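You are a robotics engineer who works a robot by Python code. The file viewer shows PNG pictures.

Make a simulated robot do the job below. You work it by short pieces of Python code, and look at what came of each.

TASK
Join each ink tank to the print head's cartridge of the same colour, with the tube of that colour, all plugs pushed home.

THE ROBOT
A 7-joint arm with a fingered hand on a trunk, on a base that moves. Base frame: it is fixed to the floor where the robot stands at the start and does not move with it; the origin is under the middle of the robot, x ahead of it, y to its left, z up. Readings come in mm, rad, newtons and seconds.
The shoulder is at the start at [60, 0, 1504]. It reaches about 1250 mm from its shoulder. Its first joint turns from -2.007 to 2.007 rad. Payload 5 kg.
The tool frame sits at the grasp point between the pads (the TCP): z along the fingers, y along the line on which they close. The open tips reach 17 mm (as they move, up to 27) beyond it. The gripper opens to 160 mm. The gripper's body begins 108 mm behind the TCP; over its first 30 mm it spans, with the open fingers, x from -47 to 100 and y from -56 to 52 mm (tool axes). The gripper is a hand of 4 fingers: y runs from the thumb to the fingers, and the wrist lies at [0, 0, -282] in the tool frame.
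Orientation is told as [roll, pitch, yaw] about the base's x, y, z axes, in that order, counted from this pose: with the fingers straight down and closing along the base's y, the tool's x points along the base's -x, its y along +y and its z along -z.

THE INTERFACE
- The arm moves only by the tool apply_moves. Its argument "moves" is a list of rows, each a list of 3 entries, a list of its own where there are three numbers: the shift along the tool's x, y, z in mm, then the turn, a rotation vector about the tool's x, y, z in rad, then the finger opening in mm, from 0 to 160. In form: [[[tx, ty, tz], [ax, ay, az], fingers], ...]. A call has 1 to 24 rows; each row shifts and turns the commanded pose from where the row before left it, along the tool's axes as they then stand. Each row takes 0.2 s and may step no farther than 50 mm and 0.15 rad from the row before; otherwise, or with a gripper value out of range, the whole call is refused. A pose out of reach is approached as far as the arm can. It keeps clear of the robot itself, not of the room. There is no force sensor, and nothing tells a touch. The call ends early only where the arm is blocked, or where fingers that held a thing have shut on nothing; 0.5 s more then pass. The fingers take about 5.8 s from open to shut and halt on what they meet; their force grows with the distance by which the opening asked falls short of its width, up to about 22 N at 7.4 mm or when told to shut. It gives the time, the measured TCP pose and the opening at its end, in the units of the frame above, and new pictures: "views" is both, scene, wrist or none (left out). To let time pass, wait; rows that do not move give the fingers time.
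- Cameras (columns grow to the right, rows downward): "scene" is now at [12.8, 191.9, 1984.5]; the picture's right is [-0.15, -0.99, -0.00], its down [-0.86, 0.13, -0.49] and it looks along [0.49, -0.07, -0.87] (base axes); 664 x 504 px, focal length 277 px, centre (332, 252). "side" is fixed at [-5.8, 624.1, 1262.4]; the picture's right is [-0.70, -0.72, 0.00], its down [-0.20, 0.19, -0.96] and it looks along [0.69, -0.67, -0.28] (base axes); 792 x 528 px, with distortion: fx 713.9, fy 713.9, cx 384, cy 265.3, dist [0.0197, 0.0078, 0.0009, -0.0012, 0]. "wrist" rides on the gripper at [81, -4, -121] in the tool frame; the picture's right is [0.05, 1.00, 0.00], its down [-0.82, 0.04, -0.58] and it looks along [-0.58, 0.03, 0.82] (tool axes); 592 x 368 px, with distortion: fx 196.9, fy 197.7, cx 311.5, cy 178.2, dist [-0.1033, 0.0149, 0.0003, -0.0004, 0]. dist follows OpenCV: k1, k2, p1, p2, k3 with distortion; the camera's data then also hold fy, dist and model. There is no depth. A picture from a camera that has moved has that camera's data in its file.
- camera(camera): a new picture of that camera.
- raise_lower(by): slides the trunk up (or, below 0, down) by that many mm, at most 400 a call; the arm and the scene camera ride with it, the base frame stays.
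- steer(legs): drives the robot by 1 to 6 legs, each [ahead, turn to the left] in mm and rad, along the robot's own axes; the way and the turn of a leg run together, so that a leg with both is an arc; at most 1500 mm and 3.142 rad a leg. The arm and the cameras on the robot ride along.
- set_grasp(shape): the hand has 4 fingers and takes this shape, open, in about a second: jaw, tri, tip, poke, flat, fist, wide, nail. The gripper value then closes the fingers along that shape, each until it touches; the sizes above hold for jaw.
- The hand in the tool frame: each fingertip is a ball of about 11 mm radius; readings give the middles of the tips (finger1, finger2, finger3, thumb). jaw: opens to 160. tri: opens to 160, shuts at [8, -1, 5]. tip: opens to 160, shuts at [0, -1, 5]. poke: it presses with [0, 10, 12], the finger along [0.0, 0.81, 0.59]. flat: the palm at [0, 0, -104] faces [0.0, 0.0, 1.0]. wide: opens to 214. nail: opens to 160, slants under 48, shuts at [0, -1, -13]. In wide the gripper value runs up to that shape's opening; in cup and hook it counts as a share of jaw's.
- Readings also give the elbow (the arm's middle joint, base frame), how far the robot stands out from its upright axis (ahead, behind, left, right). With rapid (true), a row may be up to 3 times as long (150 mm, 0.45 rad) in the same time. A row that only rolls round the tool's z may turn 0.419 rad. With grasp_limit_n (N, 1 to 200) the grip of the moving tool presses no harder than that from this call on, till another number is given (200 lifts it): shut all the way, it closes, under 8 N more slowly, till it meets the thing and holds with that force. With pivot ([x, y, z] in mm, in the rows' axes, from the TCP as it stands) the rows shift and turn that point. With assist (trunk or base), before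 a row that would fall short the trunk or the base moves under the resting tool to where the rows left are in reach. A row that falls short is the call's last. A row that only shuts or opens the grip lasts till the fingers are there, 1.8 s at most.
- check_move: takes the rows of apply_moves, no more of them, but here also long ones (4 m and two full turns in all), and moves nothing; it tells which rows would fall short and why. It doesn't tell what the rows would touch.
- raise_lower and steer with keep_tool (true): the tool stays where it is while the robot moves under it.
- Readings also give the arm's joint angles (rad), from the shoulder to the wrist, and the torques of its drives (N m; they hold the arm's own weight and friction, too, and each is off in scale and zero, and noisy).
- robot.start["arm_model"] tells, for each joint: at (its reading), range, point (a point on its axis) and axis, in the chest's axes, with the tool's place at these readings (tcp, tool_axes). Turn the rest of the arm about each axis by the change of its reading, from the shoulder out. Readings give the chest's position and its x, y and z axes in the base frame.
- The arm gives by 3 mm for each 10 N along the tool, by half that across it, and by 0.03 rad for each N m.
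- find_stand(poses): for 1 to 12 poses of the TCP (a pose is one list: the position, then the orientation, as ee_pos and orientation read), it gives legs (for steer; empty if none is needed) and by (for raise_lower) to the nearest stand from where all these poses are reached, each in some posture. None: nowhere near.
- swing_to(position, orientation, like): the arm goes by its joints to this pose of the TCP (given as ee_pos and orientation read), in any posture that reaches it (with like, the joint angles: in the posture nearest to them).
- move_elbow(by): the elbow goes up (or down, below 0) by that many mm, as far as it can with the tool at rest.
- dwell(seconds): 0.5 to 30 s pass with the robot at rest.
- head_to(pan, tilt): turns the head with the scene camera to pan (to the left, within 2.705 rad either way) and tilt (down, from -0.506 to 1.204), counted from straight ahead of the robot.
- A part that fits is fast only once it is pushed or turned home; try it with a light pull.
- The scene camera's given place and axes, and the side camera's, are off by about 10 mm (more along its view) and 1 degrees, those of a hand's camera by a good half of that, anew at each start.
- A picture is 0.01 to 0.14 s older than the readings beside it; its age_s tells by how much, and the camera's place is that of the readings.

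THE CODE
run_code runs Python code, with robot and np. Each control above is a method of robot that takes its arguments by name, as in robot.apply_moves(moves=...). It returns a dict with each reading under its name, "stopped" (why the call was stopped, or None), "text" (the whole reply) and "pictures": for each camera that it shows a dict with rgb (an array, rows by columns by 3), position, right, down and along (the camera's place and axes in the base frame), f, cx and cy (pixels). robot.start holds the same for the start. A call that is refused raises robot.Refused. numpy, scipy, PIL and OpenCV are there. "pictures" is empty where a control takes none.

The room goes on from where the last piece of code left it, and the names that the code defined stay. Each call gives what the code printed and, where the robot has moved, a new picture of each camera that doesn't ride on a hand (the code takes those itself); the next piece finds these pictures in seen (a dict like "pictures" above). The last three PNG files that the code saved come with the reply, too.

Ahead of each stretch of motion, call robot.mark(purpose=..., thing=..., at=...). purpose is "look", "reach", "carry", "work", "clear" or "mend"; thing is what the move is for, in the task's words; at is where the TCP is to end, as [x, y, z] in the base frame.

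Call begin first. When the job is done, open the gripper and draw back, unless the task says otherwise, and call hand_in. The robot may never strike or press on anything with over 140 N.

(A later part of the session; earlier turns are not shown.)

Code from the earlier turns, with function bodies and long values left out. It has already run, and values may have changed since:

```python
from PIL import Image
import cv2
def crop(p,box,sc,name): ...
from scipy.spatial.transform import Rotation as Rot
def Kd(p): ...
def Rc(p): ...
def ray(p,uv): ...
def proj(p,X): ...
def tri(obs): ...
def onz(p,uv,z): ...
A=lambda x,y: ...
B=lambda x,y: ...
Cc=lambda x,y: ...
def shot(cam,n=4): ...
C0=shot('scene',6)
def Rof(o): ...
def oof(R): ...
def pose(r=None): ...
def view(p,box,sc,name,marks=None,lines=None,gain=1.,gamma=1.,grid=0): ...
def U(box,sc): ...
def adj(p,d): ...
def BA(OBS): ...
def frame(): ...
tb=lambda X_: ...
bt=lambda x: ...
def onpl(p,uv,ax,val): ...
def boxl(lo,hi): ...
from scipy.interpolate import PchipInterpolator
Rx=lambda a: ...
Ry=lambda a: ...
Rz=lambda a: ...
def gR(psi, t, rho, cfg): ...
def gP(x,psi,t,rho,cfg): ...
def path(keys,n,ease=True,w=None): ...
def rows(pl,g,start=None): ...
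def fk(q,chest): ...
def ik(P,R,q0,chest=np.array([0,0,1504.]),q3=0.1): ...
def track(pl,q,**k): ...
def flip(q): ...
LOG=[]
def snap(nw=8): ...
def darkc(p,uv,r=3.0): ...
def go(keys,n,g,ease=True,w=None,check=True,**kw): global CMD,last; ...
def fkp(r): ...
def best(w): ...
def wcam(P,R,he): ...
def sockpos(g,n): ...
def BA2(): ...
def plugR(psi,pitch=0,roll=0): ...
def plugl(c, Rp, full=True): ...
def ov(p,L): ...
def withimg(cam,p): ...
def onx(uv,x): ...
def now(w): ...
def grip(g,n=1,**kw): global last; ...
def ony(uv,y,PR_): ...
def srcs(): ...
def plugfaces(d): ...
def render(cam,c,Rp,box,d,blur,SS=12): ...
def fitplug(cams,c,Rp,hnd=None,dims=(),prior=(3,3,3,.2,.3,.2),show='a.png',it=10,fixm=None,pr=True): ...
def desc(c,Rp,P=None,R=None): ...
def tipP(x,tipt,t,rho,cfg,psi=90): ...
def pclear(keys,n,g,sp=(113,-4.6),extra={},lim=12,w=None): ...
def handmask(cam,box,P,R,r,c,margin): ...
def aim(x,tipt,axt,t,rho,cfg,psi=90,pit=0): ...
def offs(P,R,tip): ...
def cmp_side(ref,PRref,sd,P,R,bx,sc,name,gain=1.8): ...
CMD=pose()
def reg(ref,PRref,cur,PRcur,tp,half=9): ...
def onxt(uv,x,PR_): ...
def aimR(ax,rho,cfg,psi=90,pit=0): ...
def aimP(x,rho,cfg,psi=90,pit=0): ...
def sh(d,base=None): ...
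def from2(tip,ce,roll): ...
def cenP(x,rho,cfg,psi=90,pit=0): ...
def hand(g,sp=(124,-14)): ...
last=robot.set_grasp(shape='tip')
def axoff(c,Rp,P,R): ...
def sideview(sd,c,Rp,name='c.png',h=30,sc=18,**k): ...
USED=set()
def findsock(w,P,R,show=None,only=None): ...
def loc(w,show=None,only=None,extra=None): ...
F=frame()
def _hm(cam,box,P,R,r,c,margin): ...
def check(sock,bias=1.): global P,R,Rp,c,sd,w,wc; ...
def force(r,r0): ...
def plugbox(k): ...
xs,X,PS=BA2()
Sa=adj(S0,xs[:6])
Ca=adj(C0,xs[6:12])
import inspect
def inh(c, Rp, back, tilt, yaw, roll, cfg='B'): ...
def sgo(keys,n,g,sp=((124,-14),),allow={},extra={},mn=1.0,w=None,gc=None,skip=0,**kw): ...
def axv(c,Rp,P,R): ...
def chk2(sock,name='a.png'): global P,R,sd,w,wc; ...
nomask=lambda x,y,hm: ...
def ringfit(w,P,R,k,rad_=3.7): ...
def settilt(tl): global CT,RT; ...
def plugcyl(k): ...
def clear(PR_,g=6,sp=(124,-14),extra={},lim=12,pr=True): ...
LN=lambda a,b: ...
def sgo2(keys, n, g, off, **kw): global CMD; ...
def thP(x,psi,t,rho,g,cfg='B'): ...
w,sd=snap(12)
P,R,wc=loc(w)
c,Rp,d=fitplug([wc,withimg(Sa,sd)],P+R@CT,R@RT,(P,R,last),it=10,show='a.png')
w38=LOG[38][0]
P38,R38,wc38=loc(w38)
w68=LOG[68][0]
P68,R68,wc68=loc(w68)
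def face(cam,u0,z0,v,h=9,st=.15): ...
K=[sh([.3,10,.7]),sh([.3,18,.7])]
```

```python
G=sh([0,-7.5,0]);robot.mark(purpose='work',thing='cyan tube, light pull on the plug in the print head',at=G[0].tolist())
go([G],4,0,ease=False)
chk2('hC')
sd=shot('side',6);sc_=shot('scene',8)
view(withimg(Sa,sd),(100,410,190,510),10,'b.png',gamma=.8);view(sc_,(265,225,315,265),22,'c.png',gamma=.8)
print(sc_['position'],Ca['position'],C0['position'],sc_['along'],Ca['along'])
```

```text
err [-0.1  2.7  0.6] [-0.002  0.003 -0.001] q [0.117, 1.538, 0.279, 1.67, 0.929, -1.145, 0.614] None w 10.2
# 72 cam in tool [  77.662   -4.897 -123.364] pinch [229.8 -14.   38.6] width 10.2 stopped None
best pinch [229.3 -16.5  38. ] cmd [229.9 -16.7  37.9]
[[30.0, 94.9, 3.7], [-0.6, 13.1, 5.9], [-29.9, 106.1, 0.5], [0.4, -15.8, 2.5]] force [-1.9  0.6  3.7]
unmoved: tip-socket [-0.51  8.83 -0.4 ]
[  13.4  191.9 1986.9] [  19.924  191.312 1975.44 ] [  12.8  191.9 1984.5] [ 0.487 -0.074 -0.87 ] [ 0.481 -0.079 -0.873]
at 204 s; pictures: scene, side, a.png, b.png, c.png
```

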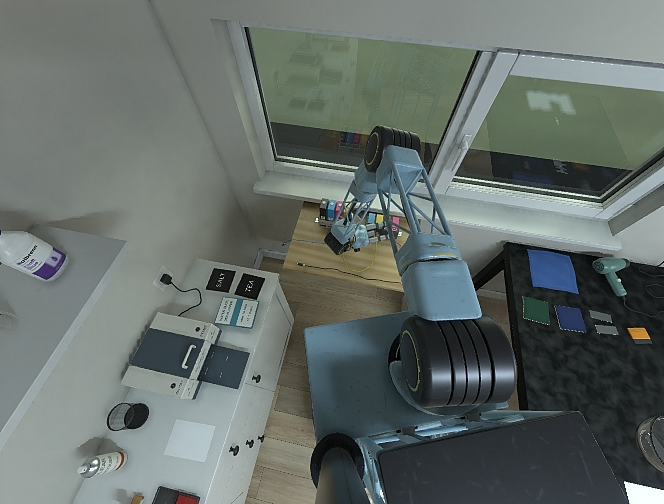

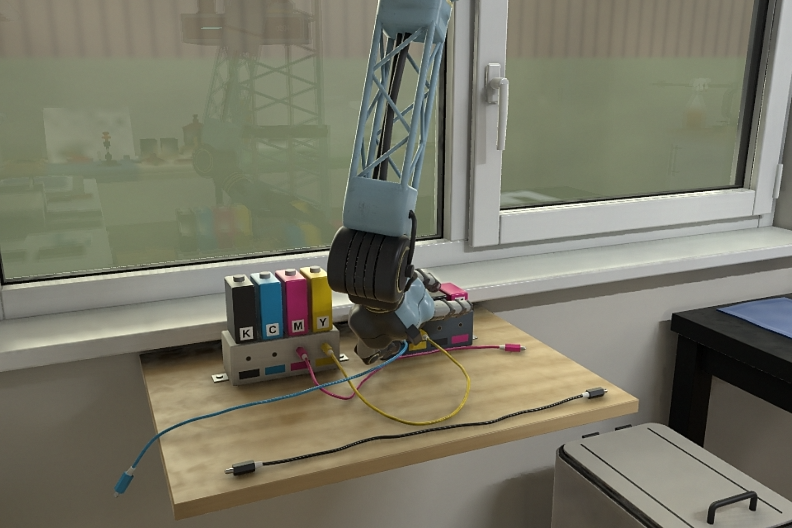

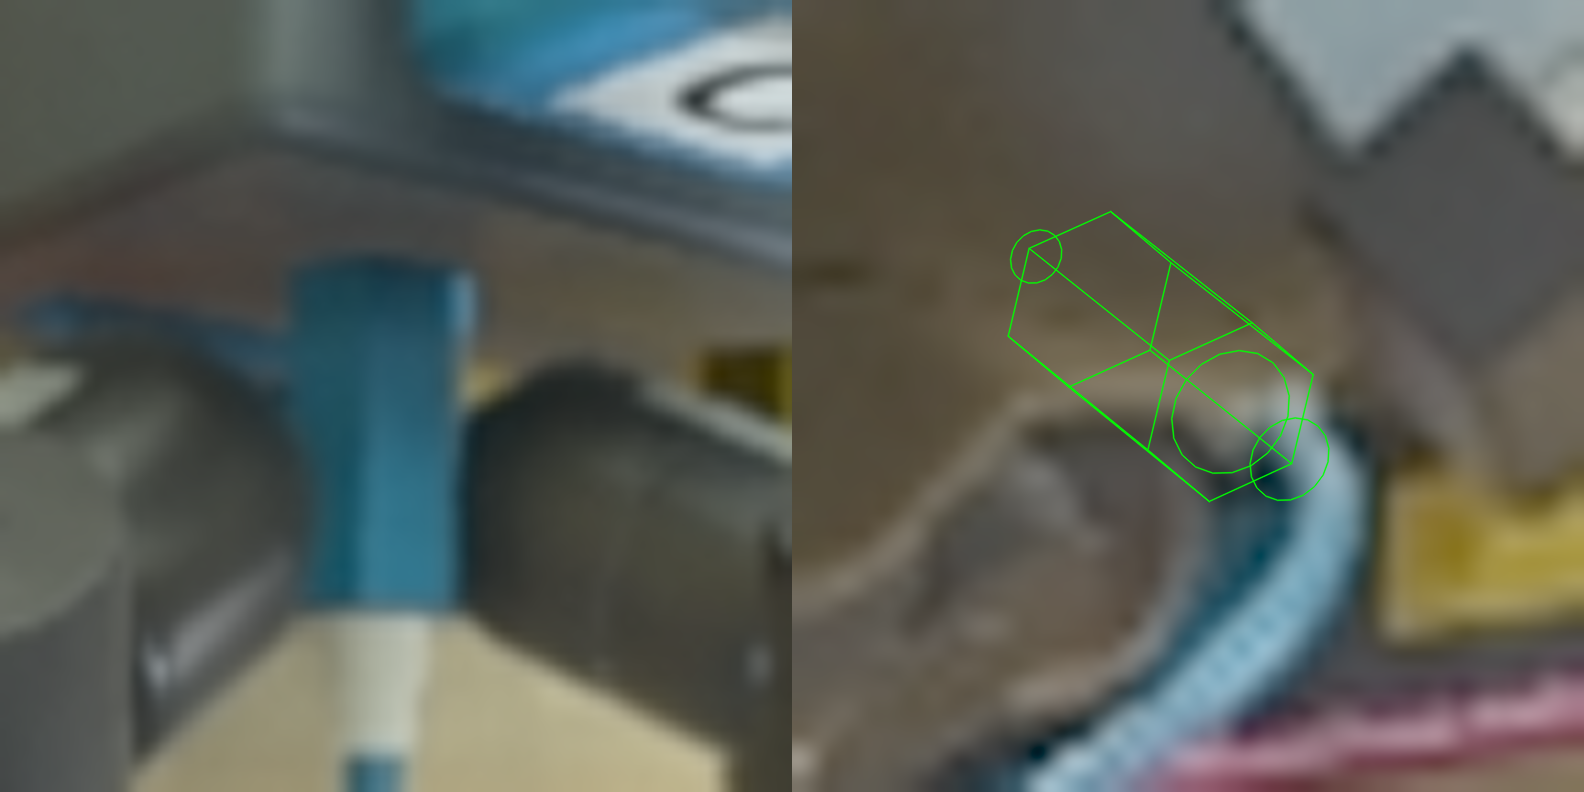

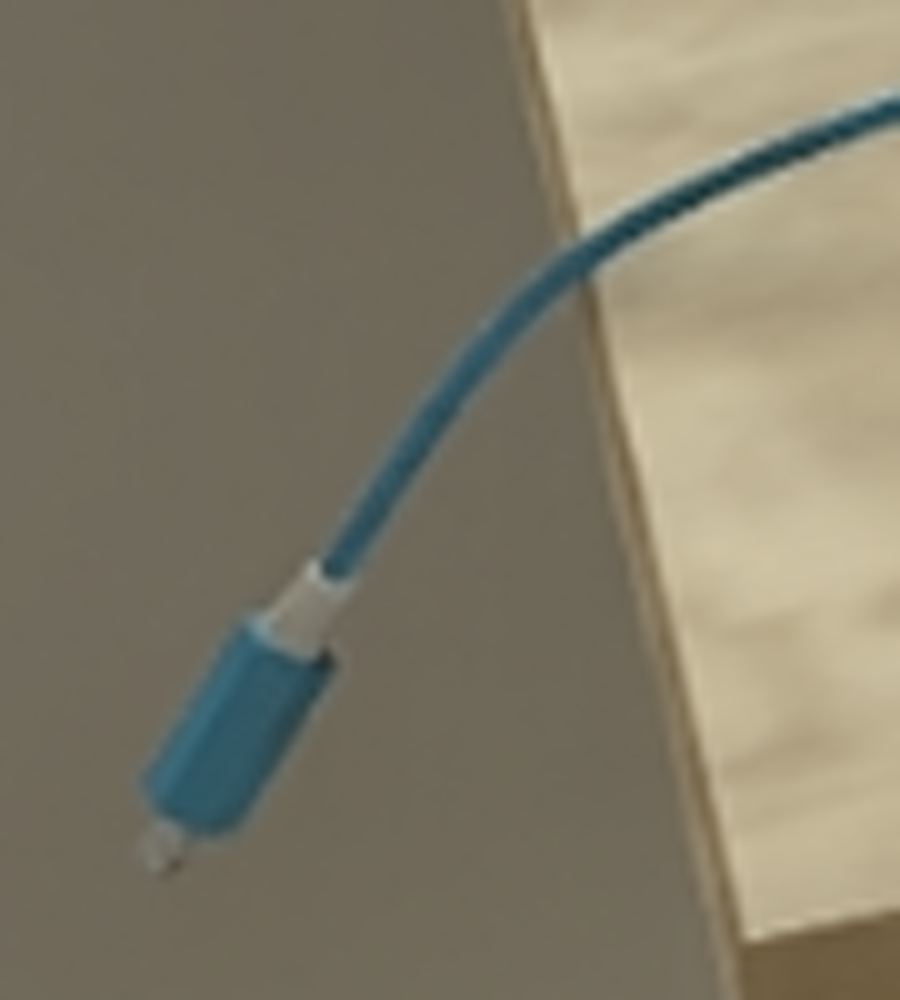

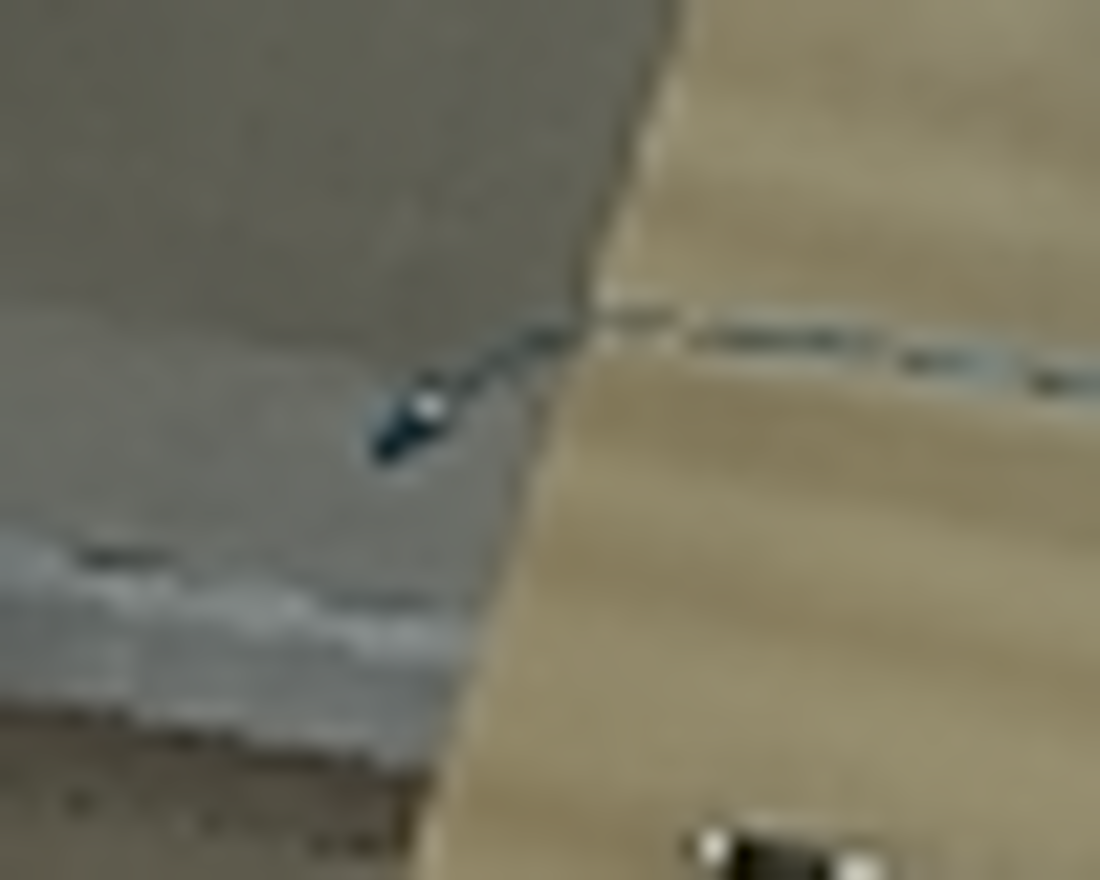

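```python
USED.add('hC');plugcyl('hC')
us=U((100,410),10);uc=U((265,225),22)
print('edge',onpl(Sa,us(585,262),0,-138),onpl(Ca,uc(585,328),2,2))
cm,e=tri([(Sa,us(240,727)),(Ca,uc(402,432))]);print(tb(cm),e)
cn,e=tri([(Sa,us(312,608)),(Ca,uc(428,404))]);print(tb(cn),e)
c,Rp,d=fitplug([withimg(Sa,sd)],cm,plugR(182,-57,0),None,it=10,show='a.png',prior=(3,.3,3,.5,.3,.02));desc(c,Rp);cL,RL=c,Rp
for back in(5,7.5):
  for t in(22,28,34):
    for rho in(-5,-9):print(back,t,rho,end=' ');clear(gP([37.9,-11.5-back,39.7],90,t,rho,'A'),10.5,(94,4),lim=9)
print('tK');clear(gP([0,-18,39.7],90,28,-8,'A'),10.5,(94,4),lim=9);clear(gP([0,-18,39.7],90,28,-8,'A'),10.5,lim=9)
for t in(30,36,42):
    for rho in(32,40):print('hK',t,rho,end=' ');clear(gP([305.6,-17,39.7],90,t,rho,'A'),10.5,(94,4),lim=9)
```

```text
edge [-138.    -113.266    5.555] [-134.994 -107.684    2.   ]
[-182.747 -116.062  -45.909] [0.0, 0.0]
[-173.812 -115.683  -31.784] [0.7, 0.7]
cost 261.6 1593 px [529] dx [-0.628  0.125  0.392  0.133 -0.043 -0.002] sd [0.128 0.213 0.081 0.019 0.005 0.01 ]
plug [-182.73 -116.19  -45.17] tip [-194.9  -116.5   -62.28] psi -178.5 pitch -54.6 roll 4.2
5 22 -5 {'f2-tankbase': 5.1, 'th-tankbase': 3.9, 'f3-tanks': 8.8, 'th-plugtM': 0.8}
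5 22 -9 {'f2-tankbase': 5.1, 'th-tankbase': 3.9, 'f1-table': 3.7, 'th-plugtM': 1.6}
5 28 -5 {'f2-tankbase': 5.0, 'th-tankbase': 4.0, 'f1-table': 7.3, 'th-plugtM': 0.6}
5 28 -9 {'f2-tankbase': 5.0, 'th-tankbase': 4.0, 'f1-table': 0.8, 'th-plugtM': 1.5}
5 34 -5 {'f2-tankbase': 4.9, 'th-tankbase': 4.1, 'f1-table': 4.6, 'th-plugtM': 0.5}
5 34 -9 {'f2-tankbase': 4.9, 'th-tankbase': 4.1, 'f1-table': -1.9, 'th-plugtM': 1.4}
7.5 22 -5 {'f2-tankbase': 7.6, 'th-tankbase': 6.4, 'th-plugtM': 0.9}
7.5 22 -9 {'f2-tankbase': 7.6, 'th-tankbase': 6.4, 'f1-table': 3.7, 'th-plugtM': 1.7}
7.5 28 -5 {'f2-tankbase': 7.5, 'th-tankbase': 6.5, 'f1-table': 7.3, 'th-plugtM': 0.9}
7.5 28 -9 {'f2-tankbase': 7.5, 'th-tankbase': 6.5, 'f1-table': 0.8, 'th-plugtM': 1.7}
7.5 34 -5 {'f2-tankbase': 7.4, 'th-tankbase': 6.6, 'f1-table': 4.6, 'th-plugtM': 0.9}
7.5 34 -9 {'f2-tankbase': 7.4, 'th-tankbase': 6.6, 'f1-table': -1.9, 'th-plugtM': 1.6}
tK
{'f2-tankbase': 6.5, 'th-tankbase': 5.5, 'f1-table': 2.4}
{'f2-tankbase': 6.5, 'th-tankbase': 5.5}
hK 30 32 {'f2-headbase': 5.5, 'th-headbase': 4.5, 'f3-carts': -1.6, 'f2-plughY': 7.2}
hK 30 40 {'f2-headbase': 5.5, 'th-headbase': 4.5, 'f3-carts': 7.8}
hK 36 32 {'f2-headbase': 5.4, 'th-headbase': 4.6, 'f3-carts': 0.6, 'f2-plughY': 7.3}
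hK 36 40 {'f2-headbase': 5.4, 'th-headbase': 4.6}
hK 42 32 {'f2-headbase': 5.3, 'th-headbase': 4.7, 'f3-carts': 2.6, 'f2-plughY': 7.3}
hK 42 40 {'f2-headbase': 5.3, 'th-headbase': 4.7}
at 204 s; pictures: a.png
```

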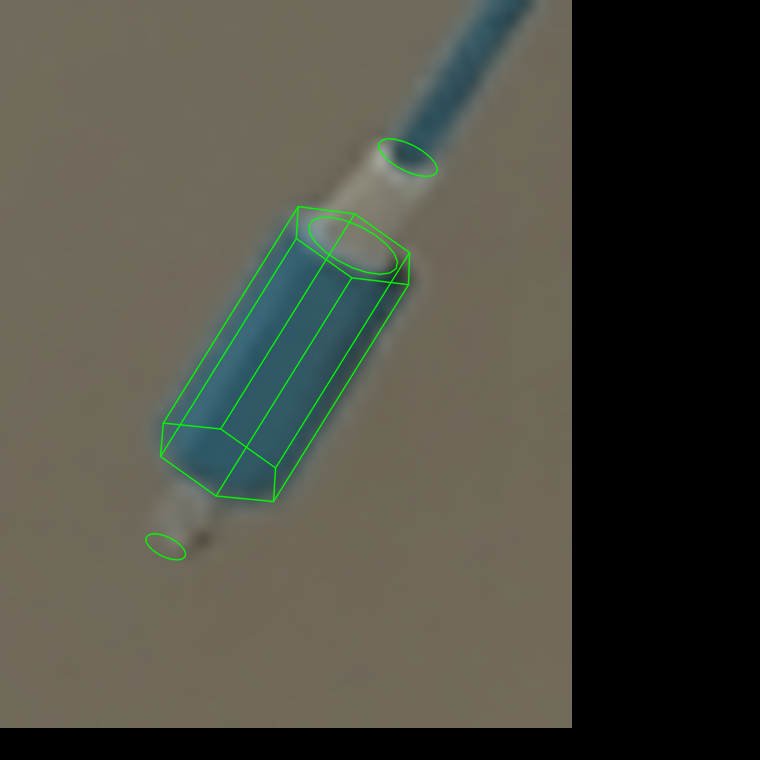

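```python
R00=plugR(181.5,-55,0)
for roll in(-26,-12,15,30):
    T=inh(cL,R00,6.5,26,0,roll,'A');print(roll,clear(T,16,lim=15,pr=False),clear(T,11,(94,4),lim=15,pr=False),tb(T[0]-282*T[1][:,2]).round(0))
def longcheck(keys,start=None):
    pl=[];prev=start or CMD
    for k in keys:
        pl+=path([prev,k],2,False);prev=k
    print(robot.check_move(moves=rows(pl,20,CMD))['text'])
rel=sh([-1,1,0]);up=(rel[0]-45*rel[1][:,2]+F@[0,0,8],rel[1])
for roll in(-12,25):
    T=inh(cL,R00,6.5,26,0,roll,'A');pre=(T[0]-45*T[1][:,2],T[1])
    K=[up,gP([100,-120,130],60,30,15,'B'),gP([-150,-125,110],10,25,0,'B'),pre,T,gP([-175,-120,30],180,-5,0,'A'),gP([-60,-150,70],150,20,0,'A'),gP([38,-60,45],90,26,-8,'A'),gP([38,-18,40],90,26,-8,'A')]
    longcheck(K)
    Q=track(path([CMD]+K,36,False,w=[1]*9),np.array(last['joint angles']));print(Q[3::4].round(2))
```

```text
-26 {'f1-table': -17.0} {'f1-table': -11.6} [-293. -233.  196.]
-12 {'f1-table': -7.9} {'f1-table': -5.9} [-312. -174.  208.]
15 {} {} [-313.  -54.  206.]
30 {} {} [-293.    9.  192.]
would fall short: row 8, 9, 10 (row 8: the arm would meet the robot's body; short by 8.0 mm and 0.017 rad; another posture of the arm reaches the last pose; with assist the robot looks for a place from which the rows are in reach)
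fingertips at the last pose, as now bent (base frame): [[790.0, 176.0, 832.0], [787.0, 92.0, 854.0], [844.0, 172.0, 860.0], [776.0, 66.0, 861.0]]
[[-0.11  1.43  0.1   1.77  1.08 -1.    0.77]
 [-0.27  1.23  0.1   1.75  1.81 -0.7   0.83]
 [-0.47  1.46  0.1   1.01  2.63 -1.03  1.04]
 [-0.59  1.88  0.1   0.35  2.57 -1.26  1.05]
 [-0.57  2.01  0.1   0.18  2.57 -1.27  1.  ]
 [-0.39  1.51  0.1   1.06  2.87 -0.65  0.99]
 [-0.19  1.28  0.1   1.77  2.86  0.22  1.38]
 [-0.21  1.37  0.1   1.64  4.33  0.49  0.9 ]
 [-0.17  1.39  0.1   1.54  4.43  0.46  0.74]]
would fall short: row 7, 8, 9, 10, 11 (row 7: the arm is stretched; short by 8.0 mm and 0.035 rad; another posture of the arm reaches the last pose; with assist the robot looks for a place from which the rows are in reach)
fingertips at the last pose, as now bent (base frame): [[790.0, 176.0, 832.0], [787.0, 92.0, 854.0], [844.0, 172.0, 860.0], [776.0, 66.0, 861.0]]
[[-0.11  1.43  0.1   1.77  1.08 -1.    0.77]
 [-0.27  1.23  0.1   1.75  1.81 -0.7   0.83]
 [-0.47  1.46  0.1   1.01  2.63 -1.03  1.04]
 [-0.42  1.93  0.13  0.18  2.97 -1.32  1.09]
 [-0.42  1.97  0.12  0.18  2.98 -1.29  1.09]
 [-0.48  2.35  0.1  -0.7   3.01 -1.56  0.79]
 [-0.35  2.78  0.1  -1.41  3.25 -1.45  1.14]
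 [-0.36  2.75  0.1  -1.28  2.73 -1.38  2.19]
 [-0.31  2.68  0.1  -1.18  2.73 -1.33  2.16]]
at 204 s; pictures: scene, side
```

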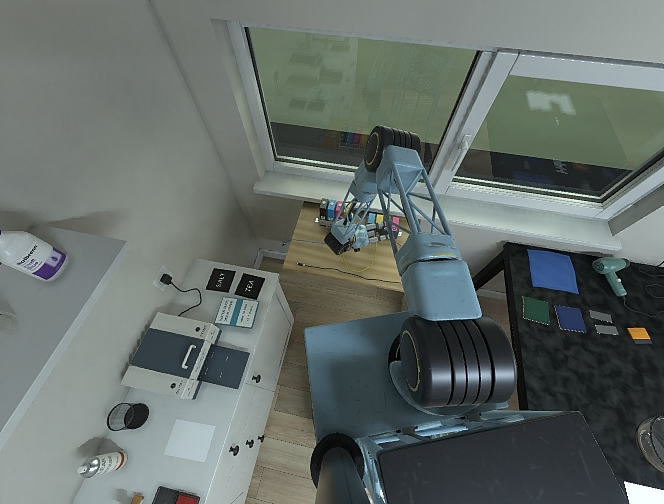

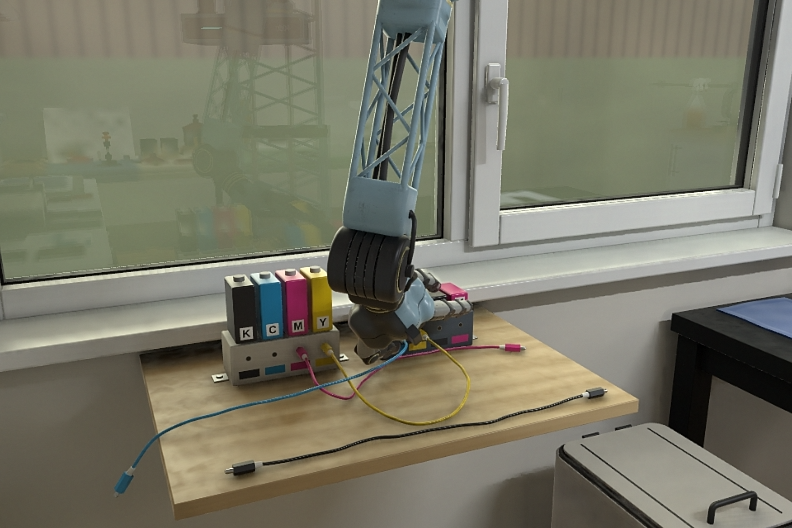

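```python
T=inh(cL,R00,6.5,26,0,18,'A');pre=(T[0]-42*T[1][:,2],T[1])
fs=lambda ps:robot.find_stand(poses=[list(p[0])+list(oof(p[1])) for p in ps])['text']
print(fs([T]));wr=T[0]-282*T[1][:,2];print([np.linalg.norm(wr-[60,0,1505-h]).round() for h in(150,200,250,300)])
def spin(p0,p1pos,ang,n):
    v=np.ones(n);v[0]=v[-1]=.75;s=np.cumsum(v)/v.sum()
    return [(p0[0]+(p1pos-p0[0])*(i+1)/n,p0[1]@Rot.from_rotvec([0,0,ang*s[i]]).as_matrix()) for i in range(n)]
H=260
hi=sh([0,0,H],pre)
k1=gP([135,-105,150],90,12,22,'B')
pl1=path([rel,up,k1],8,False,w=[3,5])
# roll so that only a small turn is left
best_=min((Rot.from_matrix((k1[1]@Rot.from_rotvec([0,0,a]).as_matrix()).T@hi[1]).magnitude(),a) for a in np.arange(-6,-3,.01));print(best_)
pl2=spin(k1,bt([-150,-120,225]),best_[1],12)
pl3=path([pl2[-1],hi],4,False)
PLN=pl1+pl2+pl3;rw=rows(PLN,22,rel)
print(np.array([[np.linalg.norm(r[0]),np.linalg.norm(r[1])] for r in rw]).T.round(2))
print(robot.check_move(moves=rows(PLN,22,CMD))['text'])
m={}
for i,p in enumerate(PLN):
    for k,v in clear(p,22,pr=False,lim=20).items():
        if v<m.get(k,(99,))[0]: m[k]=(v,i)
print(m);clear(rel,22)
```

```text
legs: [[0.0, 0.321], [237.2, 0.0], [0.0, -0.321]]
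by: -200.0
[np.float64(982.0), np.float64(966.0), np.float64(953.0), np.float64(942.0)]
(0.49051056781724933, np.float64(-4.59000000000003))
[[15.31 16.89 18.38 20.14 22.29 24.43 26.52 28.55 24.4  24.4  24.4  24.4  24.4  24.4  24.4  24.4  24.4  24.4  24.4  24.4  15.9  15.9  15.9  15.9 ]
 [ 0.    0.    0.    0.11  0.11  0.11  0.11  0.11  0.3   0.4   0.4   0.4   0.4   0.4   0.4   0.4   0.4   0.4   0.4   0.3   0.12  0.12  0.12  0.12]]
every row is in reach
fingertips at the last pose, as now bent (base frame): [[696.0, 361.0, 1106.0], [774.0, 338.0, 1075.0], [713.0, 415.0, 1081.0], [799.0, 323.0, 1072.0]]
{'f2-headbase': (13.3, 0), 'th-headbase': (12.8, 0), 'f2-carts': (17.3, 0), 'f2-plughY': (15.3, 0), 'f2-plughC': (9.2, 0), 'th-plughC': (6.5, 0)}
{'f2-headbase': 4.0, 'th-headbase': 3.4, 'f2-carts': 11.5, 'f2-plughY': 4.7, 'f2-plughC': 4.0, 'th-plughC': 5.5}
at 204 s; pictures: scene, side
```

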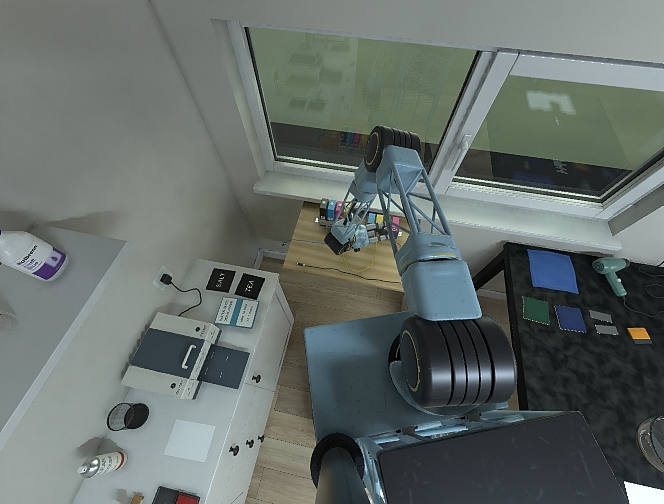

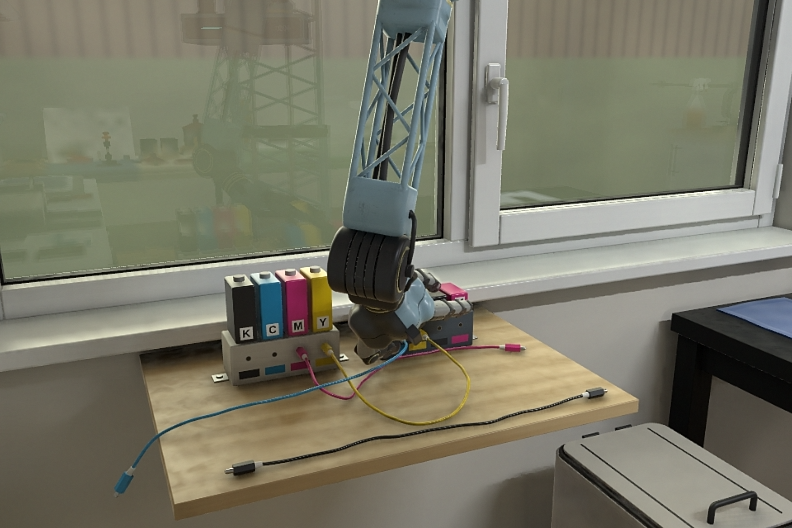

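```python
for H_ in(180,260):
    up_=lambda p:sh([0,0,H_],p)
    L=[up,k1]+pl2[2::3]+[up_(pre),up_(T)]+[up_(p) for p in(gP([-175,-120,30],180,-5,5,'A'),gP([-60,-150,70],150,20,0,'A'),gP([10,-110,60],115,26,-5,'A'),gP([38,-60,45],90,26,-8,'A'),gP([38,-18,40],90,26,-8,'A'),gP([38,-80,120],90,26,0,'A'),gP([250,-200,120],40,30,20,'A'),gP([424,-256,6],-5,38,32,'A'),gP([380,-150,60],50,38,32,'A'),gP([305,-17,40],90,38,38,'A'))]
    print(H_,robot.check_move(moves=rows(L,22,CMD))['text'])
```

```text
180 would fall short: row 7, 8 (row 7: the arm is stretched; short by 8.0 mm and 0.052 rad; another posture of the arm reaches the last pose; with assist the robot looks for a place from which the rows are in reach)
fingertips at the last pose, as now bent (base frame): [[696.0, -81.0, 1081.0], [692.0, -160.0, 1044.0], [732.0, -113.0, 1120.0], [681.0, -182.0, 1028.0]]
260 would fall short: row 17, 18 (row 17: joint 4 at its end (1 is at the shoulder); short by 62.0 mm and 0.489 rad; another posture of the arm reaches the last pose; with assist the robot looks for a place from which the rows are in reach)
fingertips at the last pose, as now bent (base frame): [[696.0, -81.0, 1161.0], [692.0, -160.0, 1124.0], [732.0, -113.0, 1200.0], [681.0, -182.0, 1108.0]]
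at 204 s; pictures: scene, side
```

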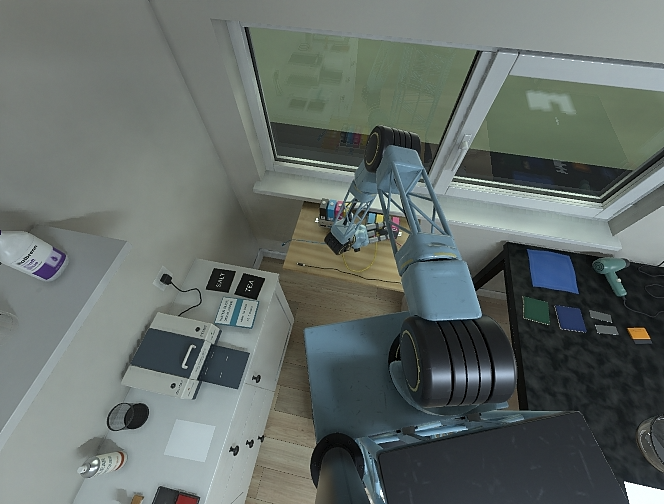

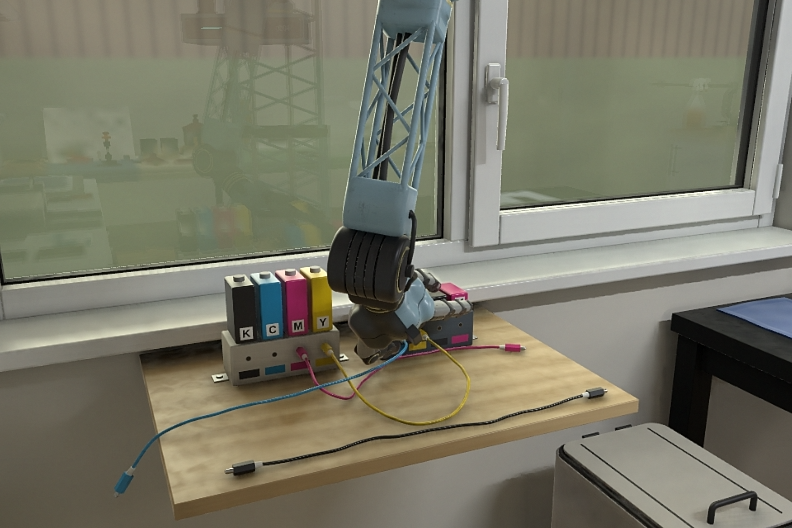

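```python
H=300;hi=sh([0,0,H],pre)
pl2=spin(k1,bt([-150,-120,255]),best_[1],12);pl3=path([pl2[-1],hi],4,False);PLN=pl1+pl2+pl3
def run(pl,g,**kw):
    global last,CMD
    rw=rows(pl,g,CMD);t=robot.check_move(moves=rw)['text']
    if not t.startswith('every row'): print(t);raise Exception('reach')
    last=robot.apply_moves(moves=rw,**kw);CMD=pl[-1]
    P,R=pose();print('err',((P-CMD[0])@F).round(1),Rot.from_matrix(CMD[1].T@R).as_rotvec(),'q',last['joint angles'],last['stopped'],'w',last['gripper_width'])
robot.mark(purpose='clear',thing='cyan tube, plug in the print head',at=up[0].tolist())
go([rel],3,22,ease=False)
w,sd=snap(4);P,R,wc=now(w);view(wc,(262,105,392,200),8,'c.png',gamma=.8)
robot.mark(purpose='reach',thing='cyan tube, plug for the tank',at=T[0].tolist())
run(PLN,[22]*4+[26]*20)
print(last['text'])
```

```text
err [ 0.9 -0.4  1.3] [-0.002  0.003 -0.001] q [0.115, 1.538, 0.279, 1.672, 0.929, -1.147, 0.614] None w 23.2
# 73 cam in tool [  80.533   -3.948 -123.25 ] pinch [229.8 -16.2  39.3] width 23.2 stopped None
best pinch [229.  -17.6  39.3] cmd [228.9 -15.7  37.9]
Traceback (most recent call last):
  File "code133", line 13, in <module>
    run(PLN,[22]*4+[26]*20)
    ~~~^^^^^^^^^^^^^^^^^^^^
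  File "code133", line 7, in run
    last=robot.apply_moves(moves=rw,**kw);CMD=pl[-1]
Refused: row 9 steps farther than a row can; nothing moved
at 206 s; pictures: scene, side, c.png
```

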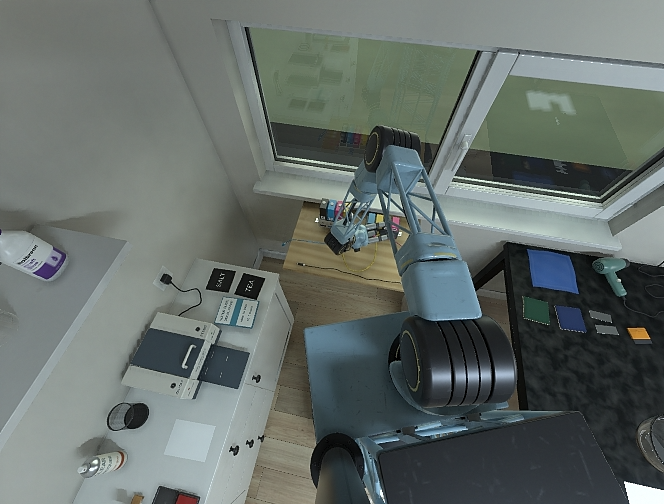

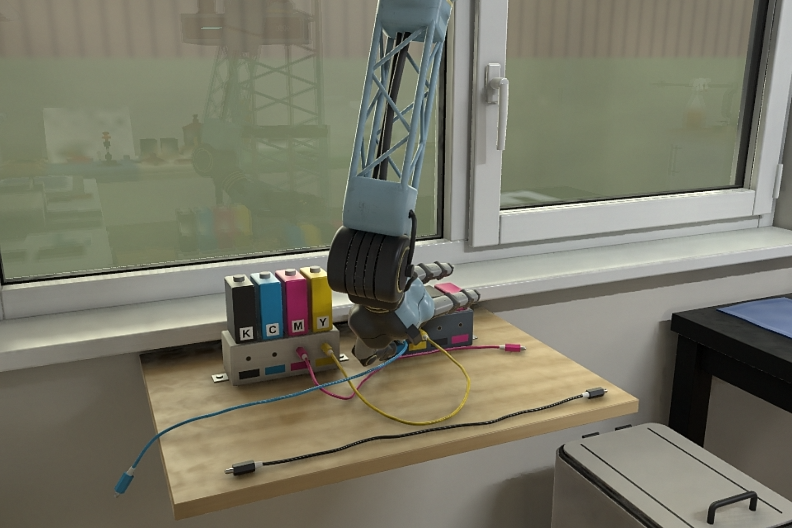

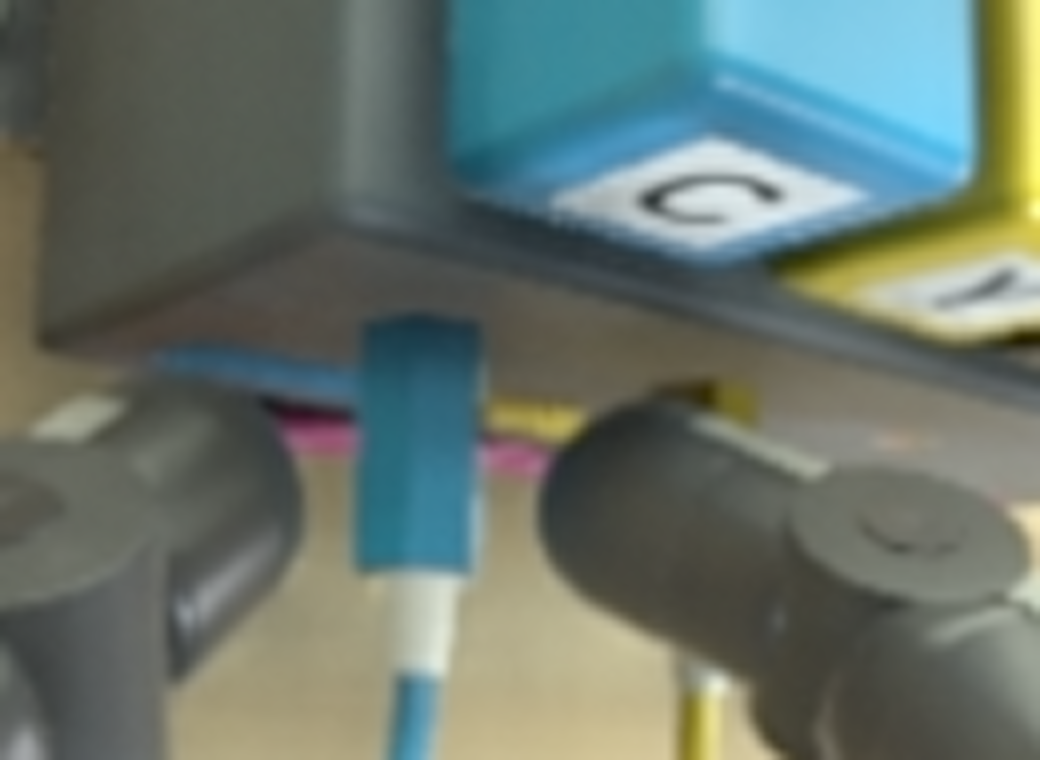

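```python
k1=gP([150,-100,140],112,20,25,'B')
best_=min((Rot.from_matrix((k1[1]@Rot.from_rotvec([0,0,a]).as_matrix()).T@hi[1]).magnitude(),a) for a in np.arange(-6,-3,.01));print(best_)
Rend=k1[1]@Rot.from_rotvec([0,0,best_[1]]).as_matrix();dv=Rot.from_matrix(hi[1]@Rend.T).as_rotvec()
n=30;pp=PchipInterpolator([0,.4,1],[k1[0],bt([20,-140,215]),hi[0]])
pl2=[(pp(s),Rot.from_rotvec(dv*s).as_matrix()@k1[1]@Rot.from_rotvec([0,0,best_[1]*s]).as_matrix()) for s in np.arange(1,n+1)/n]
PLN=path([CMD,up,k1],8,False,w=[3,5])+pl2
print(np.array([[np.linalg.norm(r[0]),np.linalg.norm(r[1])] for r in rows(PLN,22,CMD)]).max(0))
m={}
for i,p in enumerate(PLN):
    for k,v in clear(p,22,pr=False,lim=20).items():
        if v<m.get(k,(99,))[0]: m[k]=(v,i)
print(m);assert min(v[0] for v in m.values())>4
t_=robot.check_move(moves=rows(PLN[1::2]+[sh([0,0,H],T)],22,CMD))['text'];print(t_);assert t_.startswith('every')
run(PLN[:20],[22]*4+[26]*16);run(PLN[20:],26)
print(last['text'])
```

```text
(0.7827832122194897, np.float64(-4.230000000000038))
[23.054  0.143]
{'f2-headbase': (13.5, 0), 'th-headbase': (12.9, 0), 'f2-carts': (17.5, 0), 'f2-plughY': (16.1, 0), 'f2-plughC': (9.3, 0), 'th-plughC': (7.2, 0)}
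every row is in reach
fingertips at the last pose, as now bent (base frame): [[663.0, 370.0, 1132.0], [749.0, 329.0, 1081.0], [687.0, 416.0, 1101.0], [787.0, 305.0, 1075.0]]
err [-0.5  1.1  1.3] [ 0.001 -0.    -0.002] q [0.033, 1.176, 0.567, 1.737, 1.829, -0.972, -1.909] None w 28.0
would fall short: row 8, 9, 10, 11, 12, 13, 14, 15, 16, 17, 18 (row 8: joint 7 at its end (1 is at the shoulder); short by 12.0 mm and 0.14 rad; another posture of the arm reaches the last pose; with assist the robot looks for a place from which the rows are in reach)
fingertips at the last pose, as now bent (base frame): [[680.0, 384.0, 1167.0], [766.0, 344.0, 1117.0], [704.0, 430.0, 1138.0], [807.0, 317.0, 1110.0]]
Traceback (most recent call last):
  File "code134", line 14, in <module>
    run(PLN[:20],[22]*4+[26]*16);run(PLN[20:],26)
                                 ~~~^^^^^^^^^^^^^
  File "code133", line 6, in run
    if not t.startswith('every row'): print(t);raise Exception('reach')
                                               ^^^^^^^^^^^^^^^^^^^^^^^^
Exception: reach
at 211 s; pictures: scene, side
```

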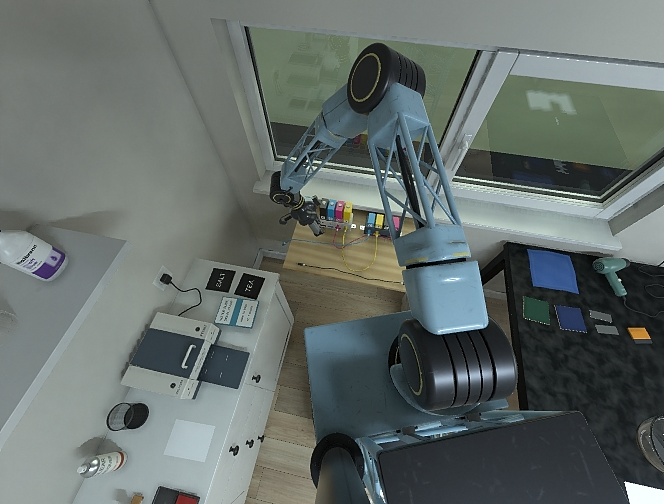

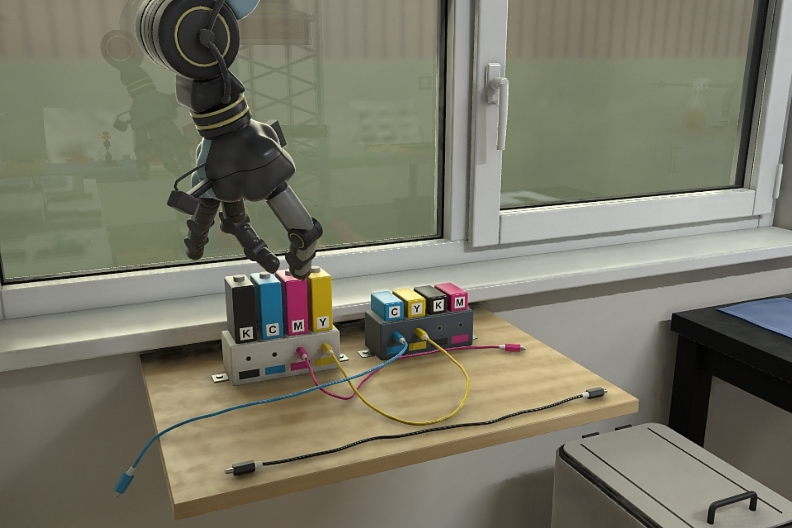

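```python
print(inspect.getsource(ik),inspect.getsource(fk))
q0=np.array(last['joint angles']);q1,e=ik(hi[0],hi[1],np.array([-.45,1.4,.1,.7,-.2,1.3,-2.1]));print(q1,e)
m={}
for i,s in enumerate(np.linspace(0,1,21)):
    p=fk(q0+(q1-q0)*s)[:2]
    if i%4==0:print(tb(p[0]).round(0),end=' ')
    for k,v in clear(p,26,pr=False,lim=60).items():
        if v<m.get(k,(99,))[0]: m[k]=(v,i)
print(m)
```

```text
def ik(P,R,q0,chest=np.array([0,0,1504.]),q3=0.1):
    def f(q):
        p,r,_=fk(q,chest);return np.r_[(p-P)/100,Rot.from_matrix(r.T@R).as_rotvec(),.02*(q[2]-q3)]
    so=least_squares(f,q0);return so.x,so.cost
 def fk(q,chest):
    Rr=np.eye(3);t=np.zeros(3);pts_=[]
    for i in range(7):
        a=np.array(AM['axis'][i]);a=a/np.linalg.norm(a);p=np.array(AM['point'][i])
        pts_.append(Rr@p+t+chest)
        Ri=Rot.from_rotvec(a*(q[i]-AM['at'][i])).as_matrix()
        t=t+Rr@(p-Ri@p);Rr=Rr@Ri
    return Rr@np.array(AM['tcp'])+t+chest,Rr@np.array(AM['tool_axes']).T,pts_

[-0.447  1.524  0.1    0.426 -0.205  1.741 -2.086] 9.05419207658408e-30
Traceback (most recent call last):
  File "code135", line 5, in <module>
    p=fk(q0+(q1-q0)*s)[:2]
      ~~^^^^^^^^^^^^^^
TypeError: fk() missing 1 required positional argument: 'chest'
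at 211 s; pictures: none, as the robot has not moved
```

```python
m={};CH=np.array([0,0,1505.])
for i,s in enumerate(np.linspace(0,1,21)):
    f_=fk(q0+(q1-q0)*s,CH);p=f_[:2]
    if i%4==0:print(tb(p[0]).round(0),tb(f_[2][5]).round(0),tb(f_[2][3]).round(0))
    for k,v in clear(p,26,pr=False,lim=60).items():
        if v<m.get(k,(99,))[0]: m[k]=(v,i)
print(m)
assert min([v[0] for v in m.values()]+[99])>25
last=robot.swing_to(position=hi[0].tolist(),orientation=list(oof(hi[1])),like=q1.tolist());print(last['text']);CMD=hi
P,R=pose();print((P-CMD[0])@F,Rot.from_matrix(CMD[1].T@R).as_rotvec())
```

```text
[  20. -140.  217.] [ -79. -192.  476.] [ 194. -223.  848.]
[-191.  -13.  207.] [-126. -125.  457.] [ 151. -231.  813.]
[-349.  -11.  244.] [-171.  -69.  454.] [ 110. -245.  777.]
[-389.  -84.  249.] [-219.  -31.  468.] [  71. -266.  741.]
[-313. -125.  241.] [-272.  -16.  497.] [  36. -292.  706.]
[-201. -104.  301.] [-329.  -29.  541.] [   4. -323.  670.]
{}
time_s: 216.8
ee_pos: [787.9, 332.7, 1116.6]
orientation: [0.209, 0.516, 1.072]
gripper_width: 27.8
shape: tip
fingertips: [[29.5, 123.6, -14.7], [-0.6, 23.2, 5.9], [-30.1, 125.3, -15.1], [0.2, -25.8, 3.8]]
joint angles: [-0.45, 1.517, 0.079, 0.438, -0.18, 1.733, -2.091]
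joint torques: [3.75, -59.34, 2.7, -14.67, -0.87, 1.09, -0.39]
elbow: [510.6, 222.9, 1488.1]
trunk travel left (down, up): [-860.0, 130.0]
robot x, y, heading: [-2.7, 2.2, -0.0]
stands out: [968.0, 310.0, 487.0, 350.0]
chest position: [-0.2, 0.3, 1504.5]
chest axes: [[1.0, 0.0, 0.0], [0.0, 1.0, 0.0001], [0.0, -0.0001, 1.0]]
head pan, tilt: [-0.152, 1.054]
[0.089 0.695 1.065] [-0.003 -0.004 -0.001]
at 217 s; pictures: scene, side
```

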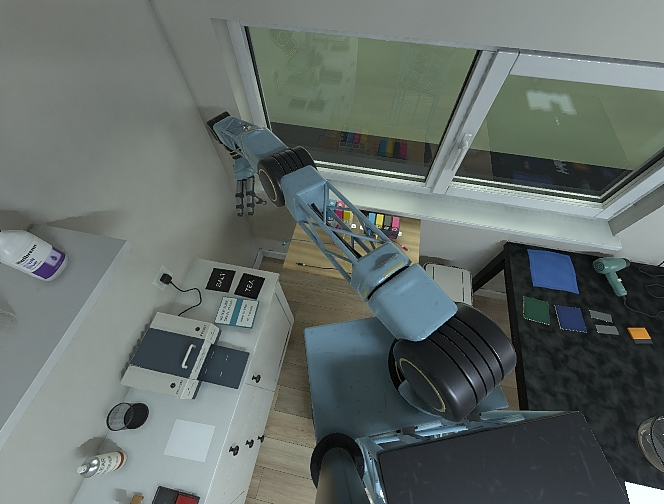

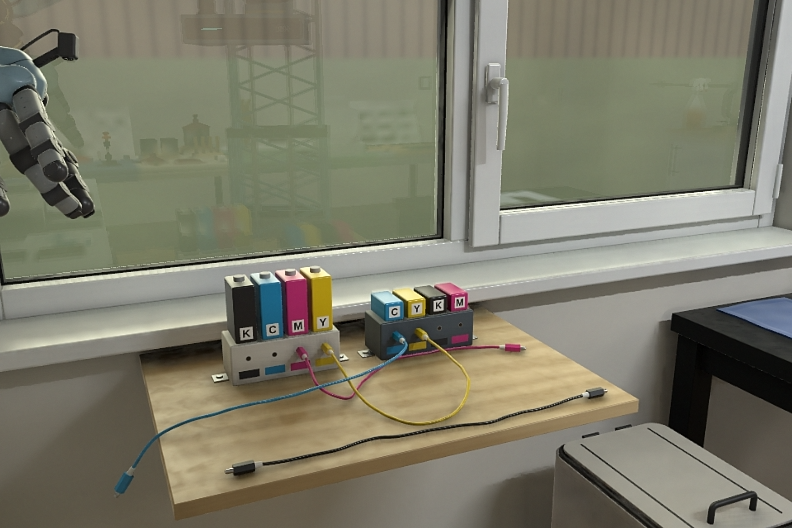

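```python
clear(pre,27,lim=30)
last=robot.raise_lower(by=-H);print(last['text']);CMD=pre
w,sd=snap(8);P,R,wc=now(w);sd=shot('side',6);sd['r']=w['r']
view(wc,(240,80,400,230),7,'b.png',gamma=.8,lines=ov(wc,plugl(cL,RL)+[LN([-138,-250,0],[-138,100,0])]))
sideview(sd,cL,RL,h=45,sc=11);
```

```text
{}
time_s: 221.4
ee_pos: [787.2, 333.8, 815.8]
orientation: [0.211, 0.516, 1.072]
gripper_width: 27.8
shape: tip
fingertips: [[29.5, 123.6, -14.7], [-0.6, 23.2, 5.9], [-30.1, 125.3, -15.1], [0.2, -25.8, 3.8]]
joint angles: [-0.443, 1.522, 0.106, 0.429, -0.208, 1.738, -2.086]
joint torques: [2.52, -59.21, 4.12, -13.14, -0.74, 0.82, -0.63]
elbow: [509.1, 223.0, 1185.4]
trunk travel left (down, up): [-560.0, 430.0]
robot x, y, heading: [-2.7, 2.2, -0.0]
stands out: [969.0, 310.0, 488.0, 350.0]
chest position: [-0.5, 0.6, 1204.9]
chest axes: [[1.0, 0.0, -0.0001], [0.0, 1.0, -0.0002], [0.0001, 0.0002, 1.0]]
head pan, tilt: [-0.152, 1.054]
# 74 cam in tool [  80.908   -2.944 -121.005] pinch [-198.9 -105.3   -3.9] width 27.8 stopped None
best pinch [-199.  -104.8   -3.8] cmd [-198.1 -104.9   -4.2]
at 221 s; pictures: scene, side, b.png, c.png
```

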